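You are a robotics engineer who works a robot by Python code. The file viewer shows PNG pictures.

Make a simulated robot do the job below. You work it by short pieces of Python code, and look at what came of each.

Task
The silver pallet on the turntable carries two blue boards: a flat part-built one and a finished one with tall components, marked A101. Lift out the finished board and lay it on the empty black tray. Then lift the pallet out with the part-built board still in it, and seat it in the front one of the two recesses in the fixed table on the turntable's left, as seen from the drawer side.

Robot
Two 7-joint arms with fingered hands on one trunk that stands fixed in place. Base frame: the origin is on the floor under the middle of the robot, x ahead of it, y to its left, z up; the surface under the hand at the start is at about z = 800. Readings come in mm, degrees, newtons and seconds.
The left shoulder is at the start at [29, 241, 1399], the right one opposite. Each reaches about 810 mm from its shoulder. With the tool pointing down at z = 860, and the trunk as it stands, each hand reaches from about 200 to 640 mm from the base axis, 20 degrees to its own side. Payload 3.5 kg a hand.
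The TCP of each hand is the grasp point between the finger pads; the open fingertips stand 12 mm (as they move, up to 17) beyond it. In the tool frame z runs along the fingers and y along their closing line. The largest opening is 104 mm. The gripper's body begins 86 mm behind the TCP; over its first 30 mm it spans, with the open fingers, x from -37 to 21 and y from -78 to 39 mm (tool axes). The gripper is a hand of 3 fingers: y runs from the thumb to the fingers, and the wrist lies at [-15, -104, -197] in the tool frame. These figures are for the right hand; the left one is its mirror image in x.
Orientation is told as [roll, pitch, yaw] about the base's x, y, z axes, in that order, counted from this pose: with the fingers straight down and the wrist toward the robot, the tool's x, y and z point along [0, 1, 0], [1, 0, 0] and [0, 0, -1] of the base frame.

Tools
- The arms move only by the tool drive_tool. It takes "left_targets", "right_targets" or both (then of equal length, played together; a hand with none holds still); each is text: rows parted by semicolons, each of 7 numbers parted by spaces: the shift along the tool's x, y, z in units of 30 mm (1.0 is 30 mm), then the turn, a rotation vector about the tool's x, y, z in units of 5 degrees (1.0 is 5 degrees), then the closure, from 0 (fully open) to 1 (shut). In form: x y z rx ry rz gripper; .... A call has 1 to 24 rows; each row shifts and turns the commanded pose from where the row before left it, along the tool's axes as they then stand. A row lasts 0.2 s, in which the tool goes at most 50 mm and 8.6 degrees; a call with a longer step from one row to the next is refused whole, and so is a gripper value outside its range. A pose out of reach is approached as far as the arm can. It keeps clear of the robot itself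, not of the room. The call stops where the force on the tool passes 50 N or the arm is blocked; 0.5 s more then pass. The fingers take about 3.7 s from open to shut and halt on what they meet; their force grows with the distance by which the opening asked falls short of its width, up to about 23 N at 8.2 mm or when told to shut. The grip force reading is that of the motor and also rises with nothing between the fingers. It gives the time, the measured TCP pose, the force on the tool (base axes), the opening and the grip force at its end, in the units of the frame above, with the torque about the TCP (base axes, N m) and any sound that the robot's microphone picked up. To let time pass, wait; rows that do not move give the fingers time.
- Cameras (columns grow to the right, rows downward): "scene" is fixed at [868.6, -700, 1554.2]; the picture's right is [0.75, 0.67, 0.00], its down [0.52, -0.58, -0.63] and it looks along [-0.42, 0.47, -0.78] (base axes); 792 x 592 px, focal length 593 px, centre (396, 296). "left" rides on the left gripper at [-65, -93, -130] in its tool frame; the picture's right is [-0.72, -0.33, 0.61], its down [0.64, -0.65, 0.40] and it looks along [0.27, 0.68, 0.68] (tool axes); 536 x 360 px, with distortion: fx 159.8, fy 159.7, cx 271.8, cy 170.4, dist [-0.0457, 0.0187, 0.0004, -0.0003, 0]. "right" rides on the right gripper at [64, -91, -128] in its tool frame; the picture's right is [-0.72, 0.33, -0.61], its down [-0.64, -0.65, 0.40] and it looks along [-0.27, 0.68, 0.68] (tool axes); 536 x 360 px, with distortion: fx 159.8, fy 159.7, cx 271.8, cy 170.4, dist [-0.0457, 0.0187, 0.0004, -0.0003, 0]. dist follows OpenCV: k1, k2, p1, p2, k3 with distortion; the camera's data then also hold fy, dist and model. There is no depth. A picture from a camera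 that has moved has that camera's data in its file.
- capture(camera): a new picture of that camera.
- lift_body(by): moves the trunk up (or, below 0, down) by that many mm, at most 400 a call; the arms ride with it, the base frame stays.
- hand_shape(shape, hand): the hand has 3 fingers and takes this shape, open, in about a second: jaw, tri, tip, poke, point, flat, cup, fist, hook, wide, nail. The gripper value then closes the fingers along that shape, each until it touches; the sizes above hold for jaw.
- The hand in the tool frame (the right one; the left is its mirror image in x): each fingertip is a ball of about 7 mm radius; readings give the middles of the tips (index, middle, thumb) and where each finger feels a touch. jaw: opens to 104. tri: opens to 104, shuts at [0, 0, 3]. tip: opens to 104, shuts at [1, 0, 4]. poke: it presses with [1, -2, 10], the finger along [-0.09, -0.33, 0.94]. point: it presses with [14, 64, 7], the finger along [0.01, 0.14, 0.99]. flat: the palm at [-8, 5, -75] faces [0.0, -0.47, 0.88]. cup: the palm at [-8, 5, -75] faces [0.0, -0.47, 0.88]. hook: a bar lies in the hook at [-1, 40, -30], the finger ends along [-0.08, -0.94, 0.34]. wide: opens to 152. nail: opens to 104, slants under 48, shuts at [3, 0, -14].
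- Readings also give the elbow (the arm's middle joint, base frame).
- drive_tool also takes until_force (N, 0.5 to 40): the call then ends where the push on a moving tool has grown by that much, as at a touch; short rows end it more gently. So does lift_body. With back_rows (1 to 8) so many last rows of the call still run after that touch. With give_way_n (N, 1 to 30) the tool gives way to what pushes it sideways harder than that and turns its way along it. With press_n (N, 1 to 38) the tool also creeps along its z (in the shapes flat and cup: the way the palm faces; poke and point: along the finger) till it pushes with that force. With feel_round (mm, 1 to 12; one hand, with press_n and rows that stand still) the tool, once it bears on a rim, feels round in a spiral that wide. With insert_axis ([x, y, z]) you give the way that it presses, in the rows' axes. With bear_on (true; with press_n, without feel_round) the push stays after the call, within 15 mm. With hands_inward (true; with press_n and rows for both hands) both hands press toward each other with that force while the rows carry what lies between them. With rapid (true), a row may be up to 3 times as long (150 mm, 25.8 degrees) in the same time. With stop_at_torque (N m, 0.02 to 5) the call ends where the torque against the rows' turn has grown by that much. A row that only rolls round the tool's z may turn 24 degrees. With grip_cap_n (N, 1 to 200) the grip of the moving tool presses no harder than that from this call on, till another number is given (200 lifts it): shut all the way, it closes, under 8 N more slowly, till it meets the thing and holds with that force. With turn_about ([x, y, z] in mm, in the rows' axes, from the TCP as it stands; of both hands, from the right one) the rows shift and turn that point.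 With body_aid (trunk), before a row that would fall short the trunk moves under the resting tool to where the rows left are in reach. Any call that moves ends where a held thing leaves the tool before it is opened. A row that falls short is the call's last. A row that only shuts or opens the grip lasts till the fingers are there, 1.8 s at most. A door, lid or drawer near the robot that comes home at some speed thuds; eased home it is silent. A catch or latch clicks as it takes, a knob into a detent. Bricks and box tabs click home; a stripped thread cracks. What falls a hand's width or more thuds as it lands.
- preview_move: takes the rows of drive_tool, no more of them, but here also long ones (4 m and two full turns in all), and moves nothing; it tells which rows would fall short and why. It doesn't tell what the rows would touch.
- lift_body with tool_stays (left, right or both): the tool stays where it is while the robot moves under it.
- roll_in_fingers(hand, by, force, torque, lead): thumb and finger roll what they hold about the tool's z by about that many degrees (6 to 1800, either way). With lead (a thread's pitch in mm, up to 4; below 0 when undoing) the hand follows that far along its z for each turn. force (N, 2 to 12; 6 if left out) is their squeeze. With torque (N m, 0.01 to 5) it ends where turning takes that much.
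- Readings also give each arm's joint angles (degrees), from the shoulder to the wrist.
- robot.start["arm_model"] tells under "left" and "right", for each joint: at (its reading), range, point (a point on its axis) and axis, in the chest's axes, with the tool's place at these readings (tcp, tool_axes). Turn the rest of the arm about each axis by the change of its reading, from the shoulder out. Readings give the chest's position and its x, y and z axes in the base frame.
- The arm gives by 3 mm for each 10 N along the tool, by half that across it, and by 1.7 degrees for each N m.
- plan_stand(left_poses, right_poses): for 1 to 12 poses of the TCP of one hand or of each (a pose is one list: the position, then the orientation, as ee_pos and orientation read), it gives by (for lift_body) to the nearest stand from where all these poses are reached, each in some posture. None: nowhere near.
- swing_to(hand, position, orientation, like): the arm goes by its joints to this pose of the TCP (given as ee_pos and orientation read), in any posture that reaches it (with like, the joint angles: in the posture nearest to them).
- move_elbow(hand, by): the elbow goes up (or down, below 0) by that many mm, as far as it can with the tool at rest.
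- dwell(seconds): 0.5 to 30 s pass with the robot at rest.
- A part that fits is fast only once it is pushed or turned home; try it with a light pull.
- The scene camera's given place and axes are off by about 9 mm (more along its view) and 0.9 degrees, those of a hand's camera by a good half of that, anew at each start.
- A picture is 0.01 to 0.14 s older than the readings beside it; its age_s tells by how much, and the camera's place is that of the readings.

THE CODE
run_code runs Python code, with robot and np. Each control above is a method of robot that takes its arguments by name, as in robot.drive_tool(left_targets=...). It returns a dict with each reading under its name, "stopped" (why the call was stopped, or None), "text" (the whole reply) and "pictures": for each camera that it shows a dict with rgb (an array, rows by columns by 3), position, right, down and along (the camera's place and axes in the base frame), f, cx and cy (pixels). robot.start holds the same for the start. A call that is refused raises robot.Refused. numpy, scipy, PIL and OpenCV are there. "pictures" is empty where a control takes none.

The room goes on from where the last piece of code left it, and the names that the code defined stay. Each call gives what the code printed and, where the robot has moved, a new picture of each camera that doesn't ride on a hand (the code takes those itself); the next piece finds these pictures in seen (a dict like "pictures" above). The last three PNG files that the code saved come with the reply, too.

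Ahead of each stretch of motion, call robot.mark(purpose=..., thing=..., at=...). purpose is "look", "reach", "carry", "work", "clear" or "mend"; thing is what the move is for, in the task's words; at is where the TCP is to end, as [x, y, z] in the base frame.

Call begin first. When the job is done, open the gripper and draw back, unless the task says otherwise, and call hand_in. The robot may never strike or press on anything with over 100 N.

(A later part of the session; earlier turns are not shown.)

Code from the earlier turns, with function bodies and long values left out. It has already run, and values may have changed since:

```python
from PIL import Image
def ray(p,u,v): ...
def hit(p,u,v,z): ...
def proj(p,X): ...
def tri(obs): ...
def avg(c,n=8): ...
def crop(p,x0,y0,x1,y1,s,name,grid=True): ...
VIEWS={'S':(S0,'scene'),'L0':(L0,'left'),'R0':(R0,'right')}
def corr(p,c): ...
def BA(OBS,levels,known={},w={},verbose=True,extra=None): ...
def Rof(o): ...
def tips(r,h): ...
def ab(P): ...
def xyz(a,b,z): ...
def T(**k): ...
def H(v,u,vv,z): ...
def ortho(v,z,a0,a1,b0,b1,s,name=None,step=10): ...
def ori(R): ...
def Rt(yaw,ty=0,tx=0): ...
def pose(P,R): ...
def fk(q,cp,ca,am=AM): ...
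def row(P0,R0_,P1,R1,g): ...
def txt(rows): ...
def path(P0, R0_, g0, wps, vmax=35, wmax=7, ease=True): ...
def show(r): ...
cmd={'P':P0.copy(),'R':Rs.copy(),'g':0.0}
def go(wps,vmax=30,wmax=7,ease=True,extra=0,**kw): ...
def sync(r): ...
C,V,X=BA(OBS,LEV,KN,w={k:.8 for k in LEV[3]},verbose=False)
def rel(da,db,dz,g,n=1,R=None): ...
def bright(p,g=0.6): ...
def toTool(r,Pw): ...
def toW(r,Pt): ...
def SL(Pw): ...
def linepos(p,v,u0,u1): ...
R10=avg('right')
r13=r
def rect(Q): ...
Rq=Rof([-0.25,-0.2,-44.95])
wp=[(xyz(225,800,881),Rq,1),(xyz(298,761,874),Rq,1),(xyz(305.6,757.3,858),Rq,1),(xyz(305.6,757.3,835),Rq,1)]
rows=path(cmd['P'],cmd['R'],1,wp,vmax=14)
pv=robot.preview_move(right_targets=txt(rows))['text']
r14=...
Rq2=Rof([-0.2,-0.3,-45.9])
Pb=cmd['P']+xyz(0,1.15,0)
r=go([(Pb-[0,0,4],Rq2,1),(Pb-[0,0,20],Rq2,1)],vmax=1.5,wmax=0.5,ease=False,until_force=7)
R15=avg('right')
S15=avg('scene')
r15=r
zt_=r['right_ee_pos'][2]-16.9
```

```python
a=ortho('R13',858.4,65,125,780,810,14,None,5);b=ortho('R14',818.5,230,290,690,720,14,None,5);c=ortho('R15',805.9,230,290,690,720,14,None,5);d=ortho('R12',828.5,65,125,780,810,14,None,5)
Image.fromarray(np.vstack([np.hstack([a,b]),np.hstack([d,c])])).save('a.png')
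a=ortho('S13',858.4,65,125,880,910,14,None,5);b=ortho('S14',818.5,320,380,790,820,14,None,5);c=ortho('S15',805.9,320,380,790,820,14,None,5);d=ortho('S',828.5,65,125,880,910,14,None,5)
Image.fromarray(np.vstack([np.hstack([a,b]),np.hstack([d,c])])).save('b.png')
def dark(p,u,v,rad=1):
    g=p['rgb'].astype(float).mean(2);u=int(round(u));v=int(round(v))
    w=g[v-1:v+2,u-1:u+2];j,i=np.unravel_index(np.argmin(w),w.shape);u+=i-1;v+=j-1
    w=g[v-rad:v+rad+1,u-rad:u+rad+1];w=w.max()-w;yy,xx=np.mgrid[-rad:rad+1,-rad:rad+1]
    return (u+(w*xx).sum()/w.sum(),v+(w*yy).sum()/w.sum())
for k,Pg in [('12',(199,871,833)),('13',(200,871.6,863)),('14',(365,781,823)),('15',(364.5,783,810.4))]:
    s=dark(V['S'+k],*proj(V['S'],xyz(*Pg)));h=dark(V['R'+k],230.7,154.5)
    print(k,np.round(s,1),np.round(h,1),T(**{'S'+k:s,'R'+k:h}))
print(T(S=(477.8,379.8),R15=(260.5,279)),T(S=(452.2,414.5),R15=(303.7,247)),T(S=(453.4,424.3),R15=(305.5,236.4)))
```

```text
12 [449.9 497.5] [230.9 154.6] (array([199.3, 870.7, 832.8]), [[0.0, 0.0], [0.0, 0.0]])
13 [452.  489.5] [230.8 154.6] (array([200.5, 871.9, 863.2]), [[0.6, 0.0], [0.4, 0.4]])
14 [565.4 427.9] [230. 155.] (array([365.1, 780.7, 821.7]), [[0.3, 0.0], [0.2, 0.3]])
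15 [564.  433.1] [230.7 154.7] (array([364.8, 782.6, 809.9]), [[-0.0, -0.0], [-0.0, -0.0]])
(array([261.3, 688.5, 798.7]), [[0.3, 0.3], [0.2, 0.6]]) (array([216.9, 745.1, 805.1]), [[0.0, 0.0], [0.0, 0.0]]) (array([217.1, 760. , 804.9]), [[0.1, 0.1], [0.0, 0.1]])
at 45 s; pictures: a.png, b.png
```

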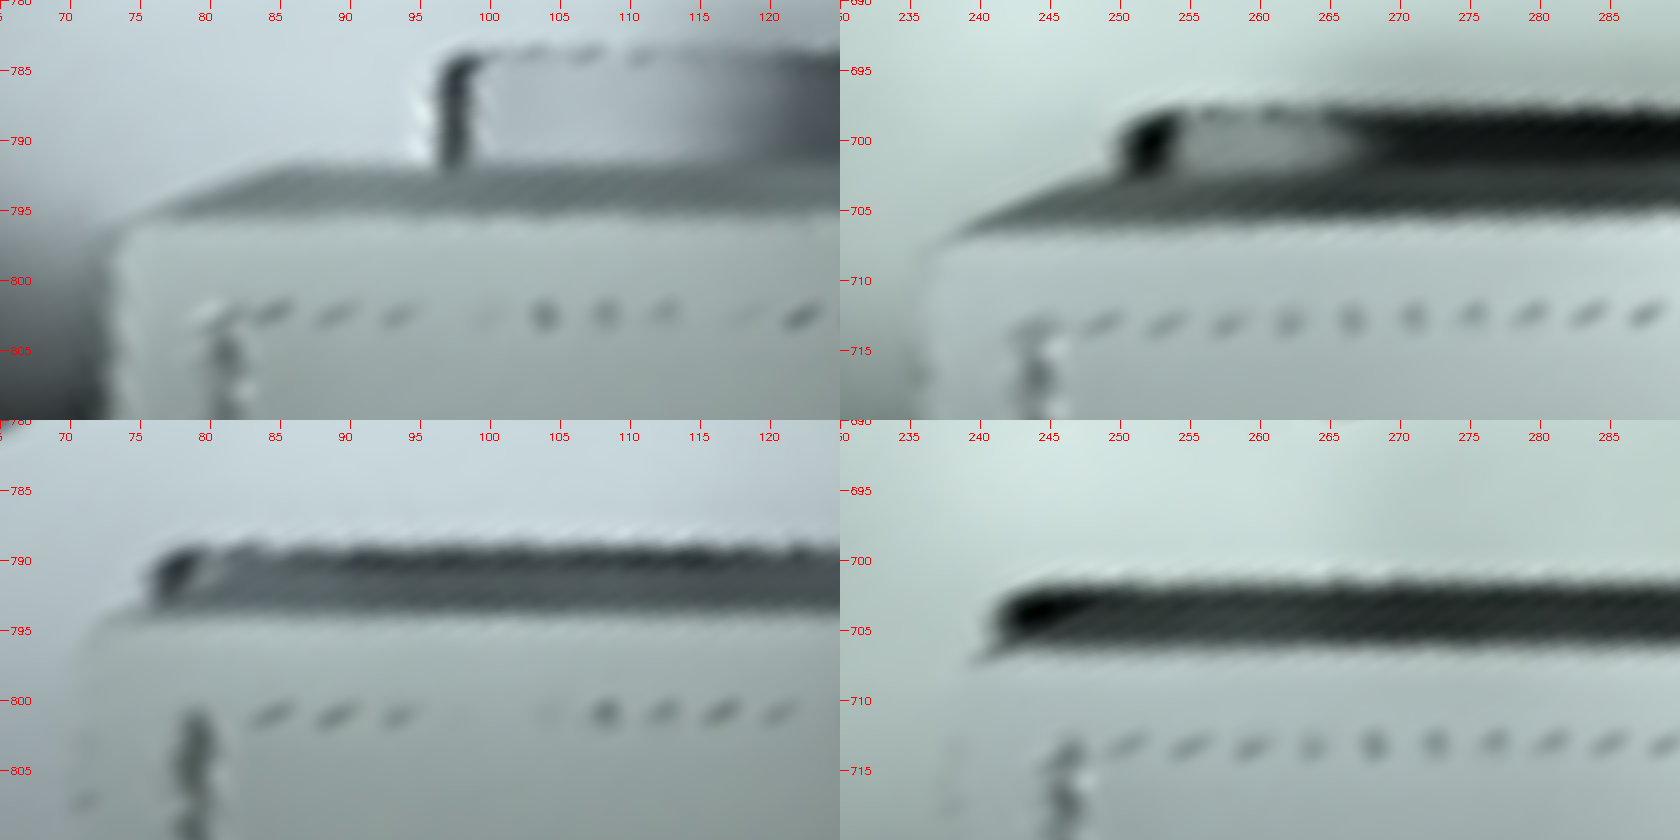

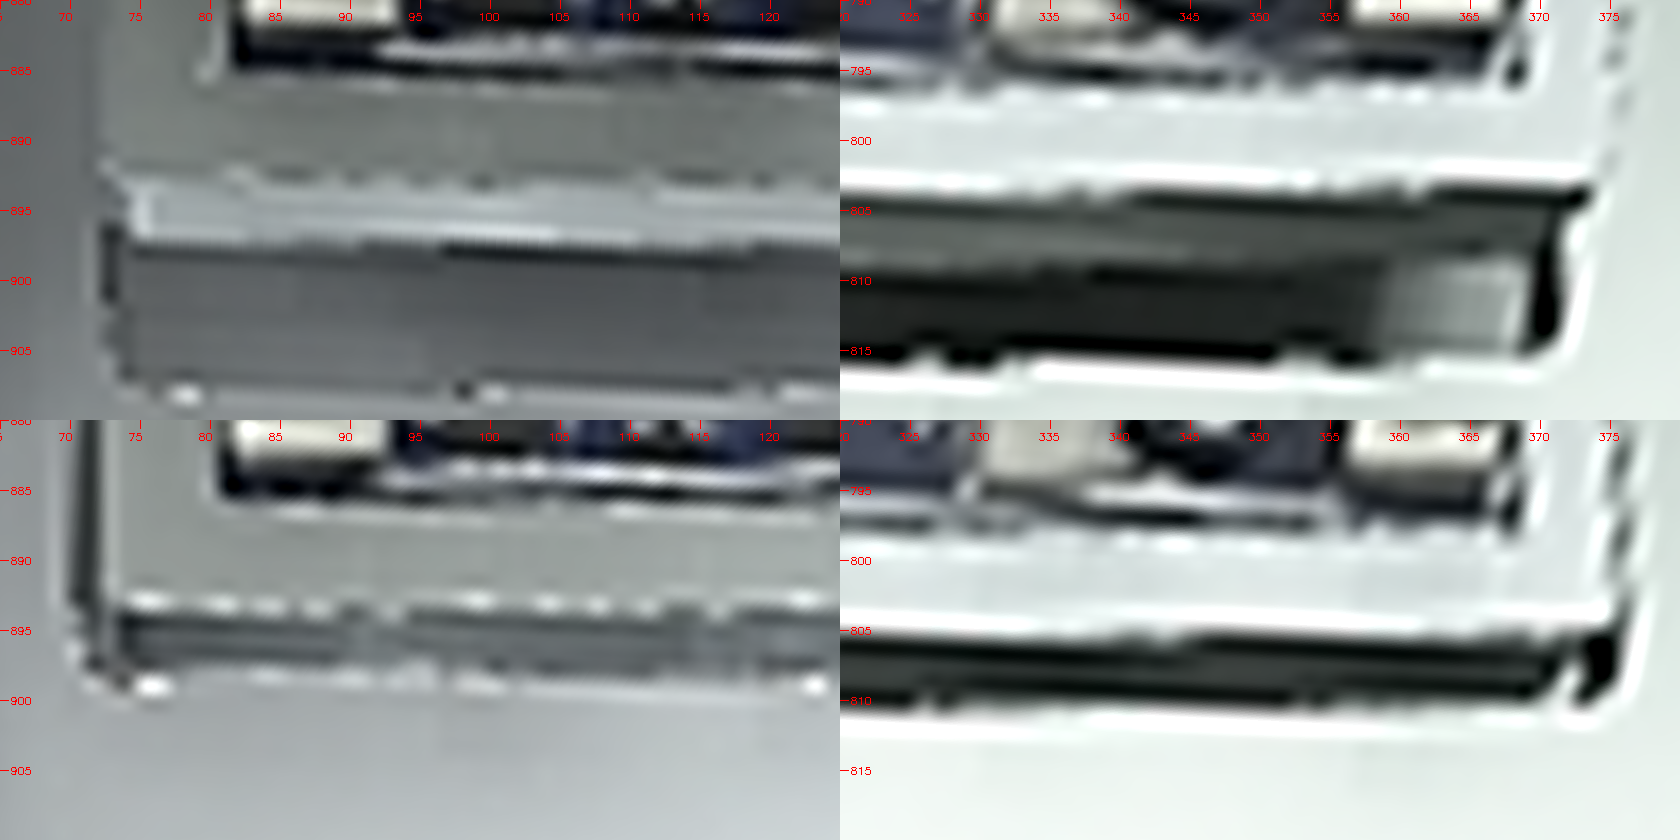

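```python
sync(r15)
Pe=xyz(215,705,935)
robot.mark(purpose='clear',thing='silver pallet',at=[float(x) for x in Pe])
rows=rel(0,0,0,0.54)+path(cmd['P'],cmd['R'],0.54,[(cmd['P']+[0,0,38],cmd['R'],0.5),(xyz(280,742,900),Rt(-42),0.25),(Pe,Rt(-35),0.0)],vmax=16)+[np.zeros(7)]
pv=robot.preview_move(right_targets=txt(rows))['text'];print(len(rows),pv)
if pv.startswith('every row'):
    r=robot.drive_tool(right_targets=txt(rows));show(r)
    R16=avg('right');S16=avg('scene');r16=r
    for k,p,c in [('R16',R16,'right'),('S16',S16,'scene')]: VIEWS[k]=(p,c);V[k]=corr(p,C[c])
    ortho('S16',805.4,220,390,690,825,7,'a.png');ortho('R16',805.4,220,390,690,825,7,'b.png')
    Image.fromarray(R16['rgb']).resize((1608,1080),Image.LANCZOS).save('c.png')
```

```text
15 every row is in reach
right fingertips at the last pose, as now bent (base frame): [[664.0, -358.0, 930.0], [643.0, -354.0, 992.0], [633.0, -336.0, 932.0]]
stopped: None
ab [214.9 706.2 933.1] pos [650.0, -349.9, 933.1] ori [0.0, -0.2, -35.2] F [0.3, 0.4, 0.0] T [-0.01, 0.01, -0.01] w 98.9 gf 0.1
tips [[-0.2, 58.7, 2.1], [-9.0, -3.4, -47.4], [0.0, -59.3, 1.6]] [[224.9, 764.1, 931.2], [205.4, 704.3, 980.5], [204.6, 647.8, 931.3]]
q [97.8, 45.2, -47.6, 94.0, 43.4, -110.4, 59.9] elbow [366.5, -437.8, 978.3] chest [120.0, -0.1, 1009.0]
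right joints allow a turn about the tool's z of [90.0, -120.0]
at 49 s; pictures: scene, a.png, b.png, c.png
```

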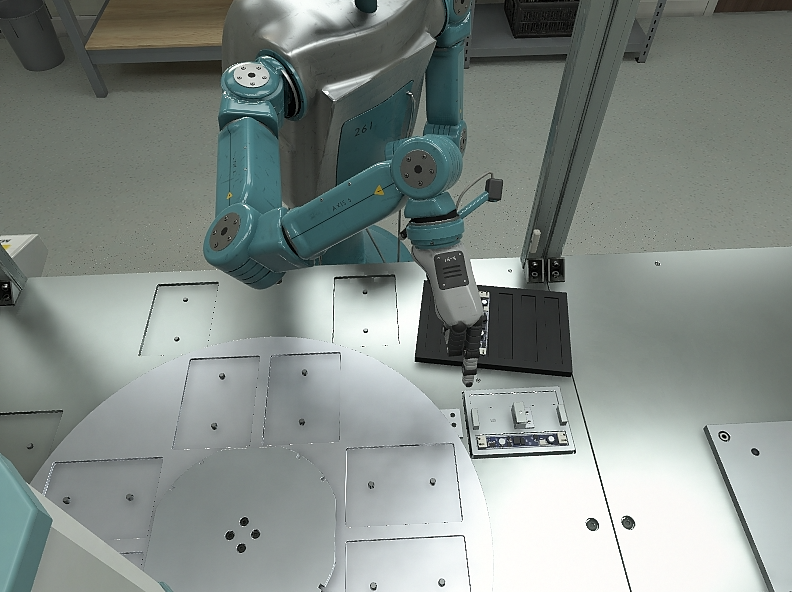

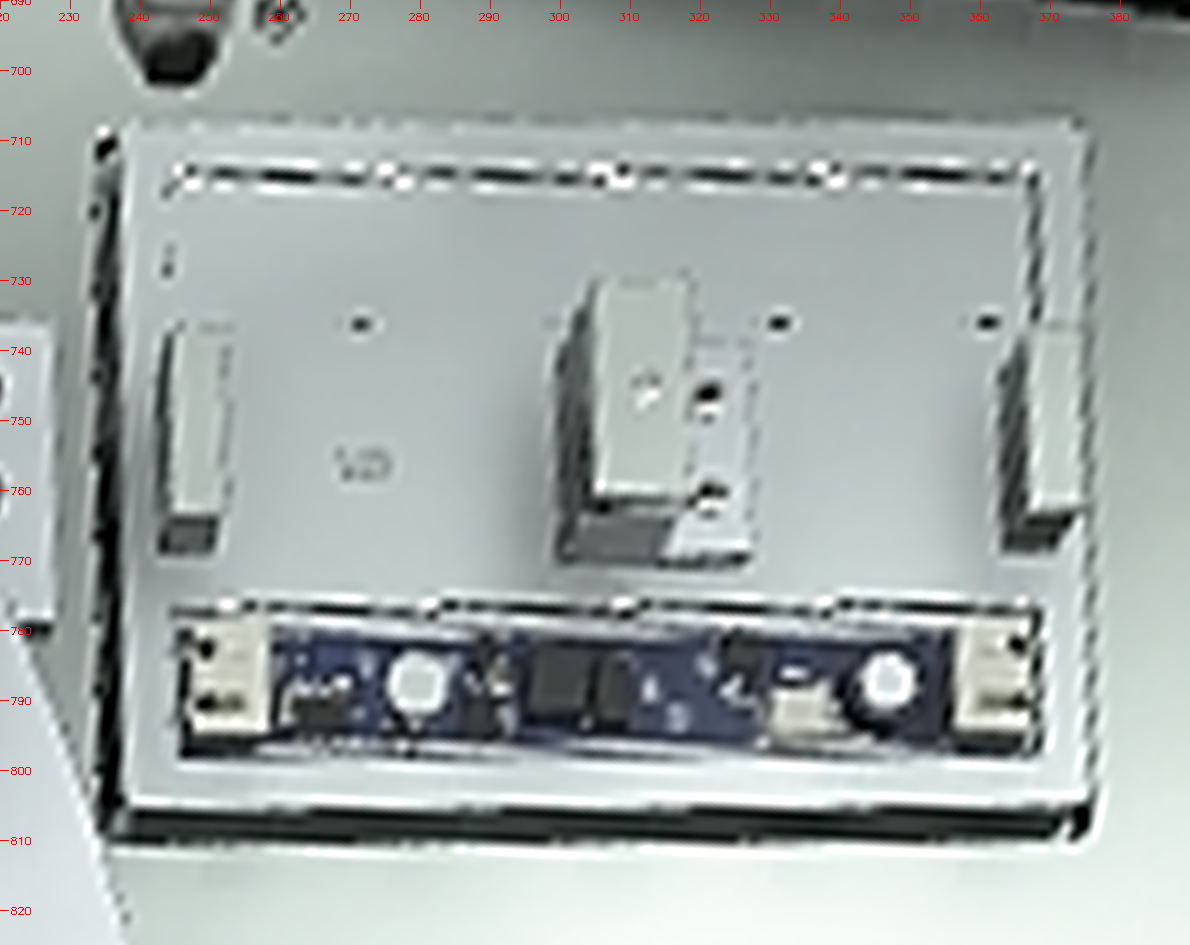

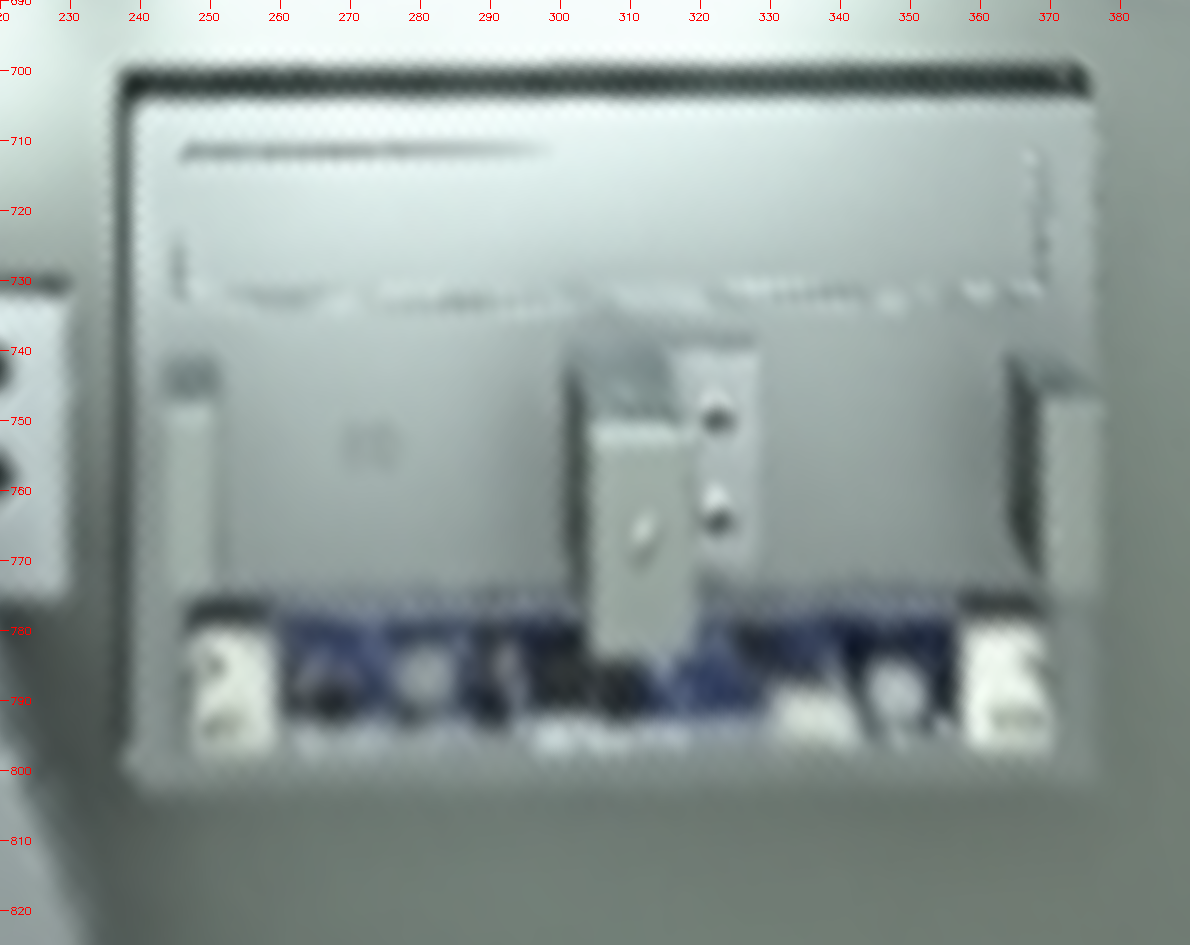

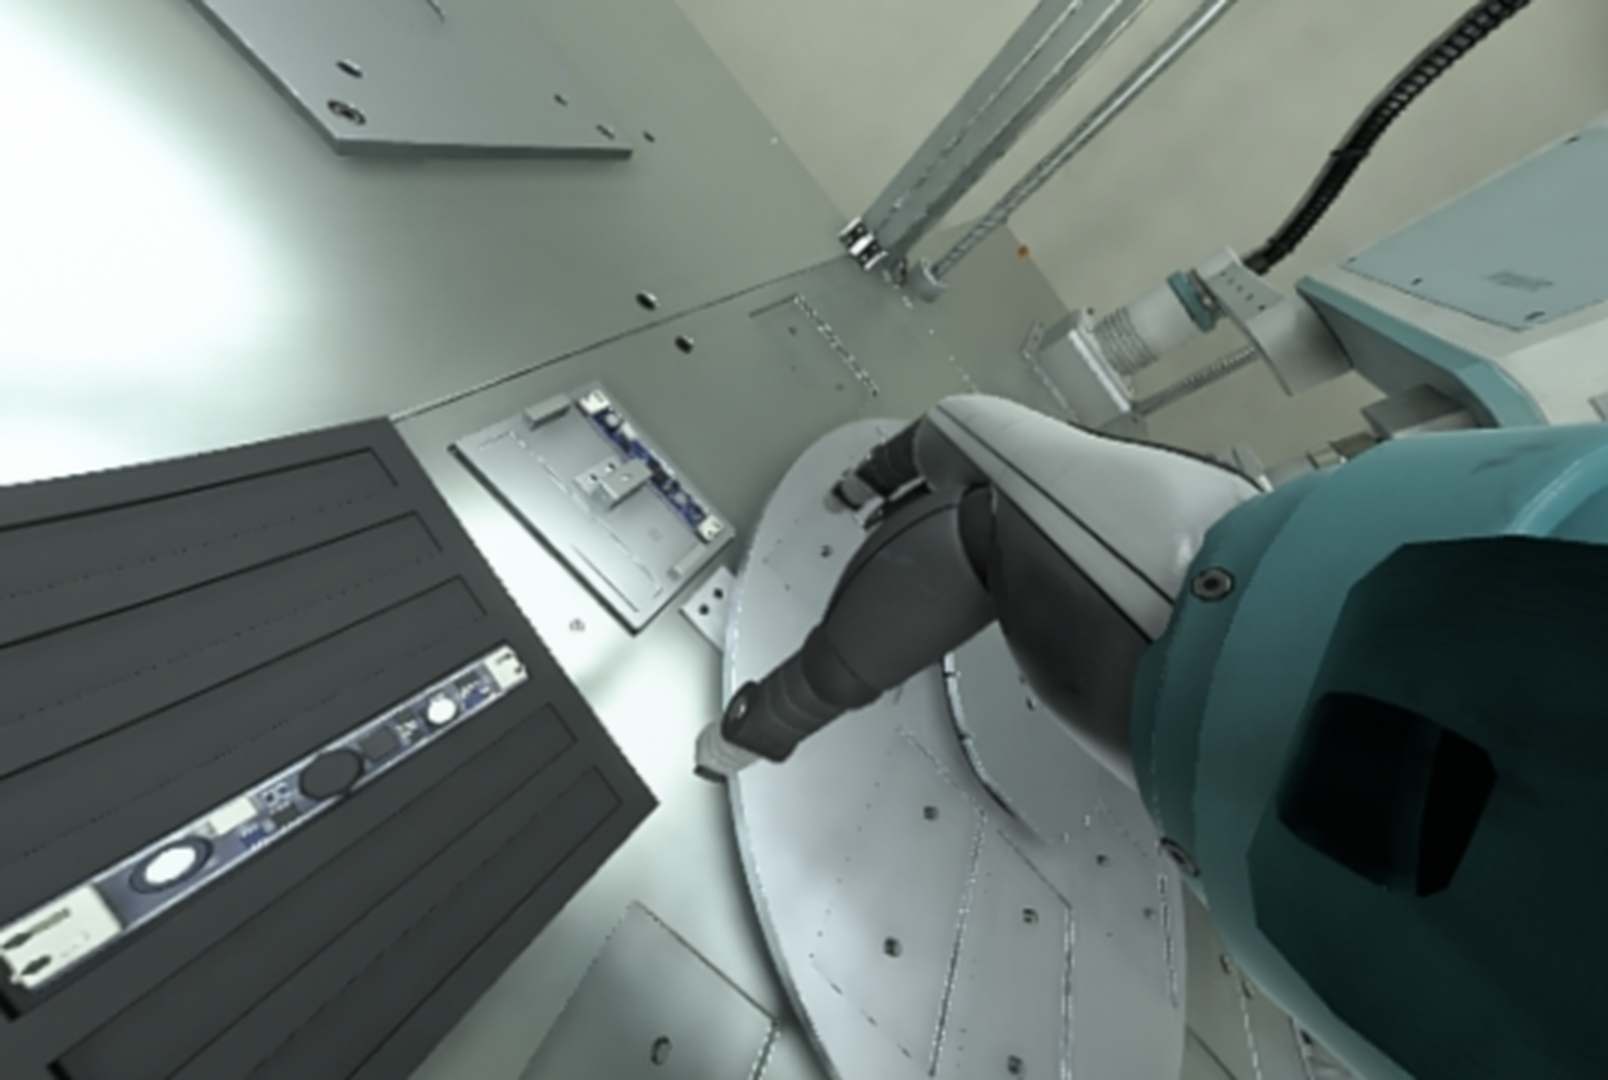

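```python
def TO(ps,ph,z=805.4):
    return T(S16=tuple(proj(V['S16'],xyz(*ps,z))),R16=tuple(proj(V['R16'],xyz(*ph,z))))[0]
o=lambda x,y:(220+x/7,690+y/7)
print('handle',TO(o(648,389),o(643,537)),ab(X['htop']))
print('side hole',TO(o(708,400),o(716,414)),ab(X['sbh1']))
print('disc',TO(o(888,680),o(895,690)),ab(X['disc2']))
print('pad',TO(o(418,685),o(425,675)),ab(X['pad2']))
print('holes',TO(o(207,648),o(212,665)),TO(o(1018,644),o(1035,665)),ab(X['ch3']))
crop(bright(R16),0,200,190,345,8,'a.png',False)
```

```text
handle [308.2 754.8 823.7] [141.41798579 844.44577087 851.34203692]
side hole [321.3 748.  807.2] [154.77625955 837.34399551 833.83892801]
disc [347.  787.6 806.6] [180.46046276 875.73900322 832.21979392]
pad [280.4 787.3 804.1] [114.13290151 875.33180579 830.2861789 ]
holes [249.8 783.5 807.3] [365.7 783.  808. ] [198.97544169 870.99900849 833.01008925]
at 49 s; pictures: a.png
```

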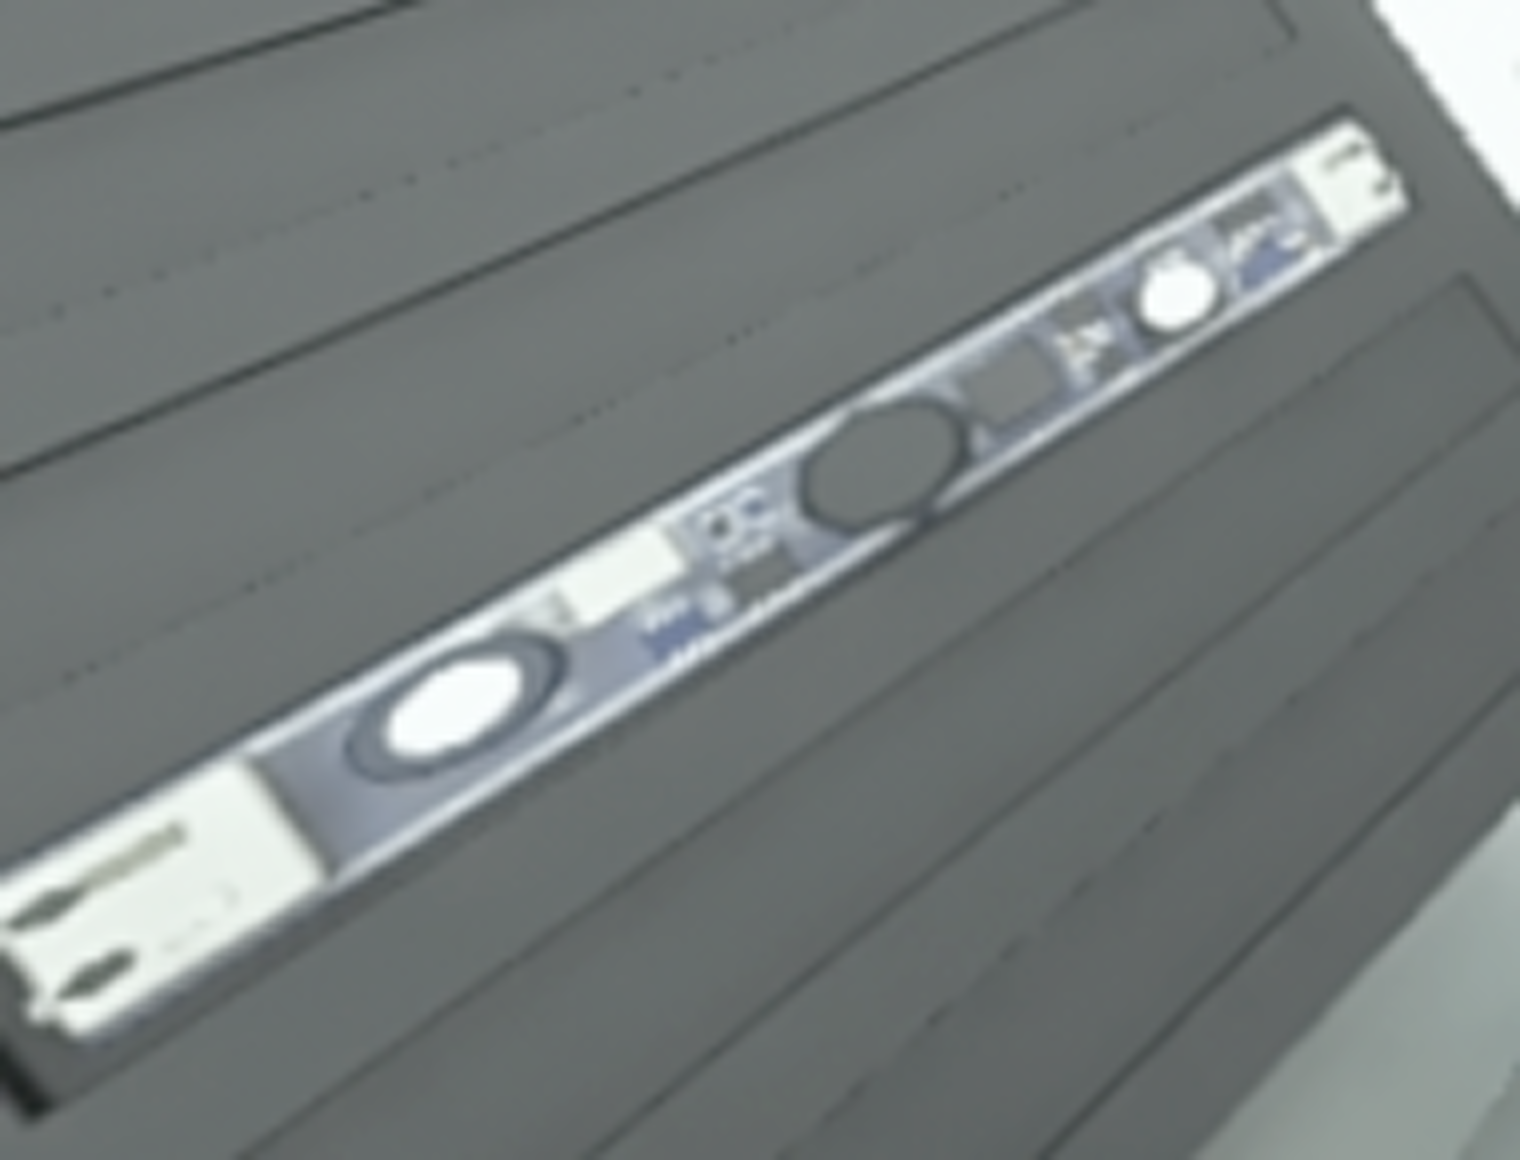

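Request:
hand_in()

```text
Handed in.
```

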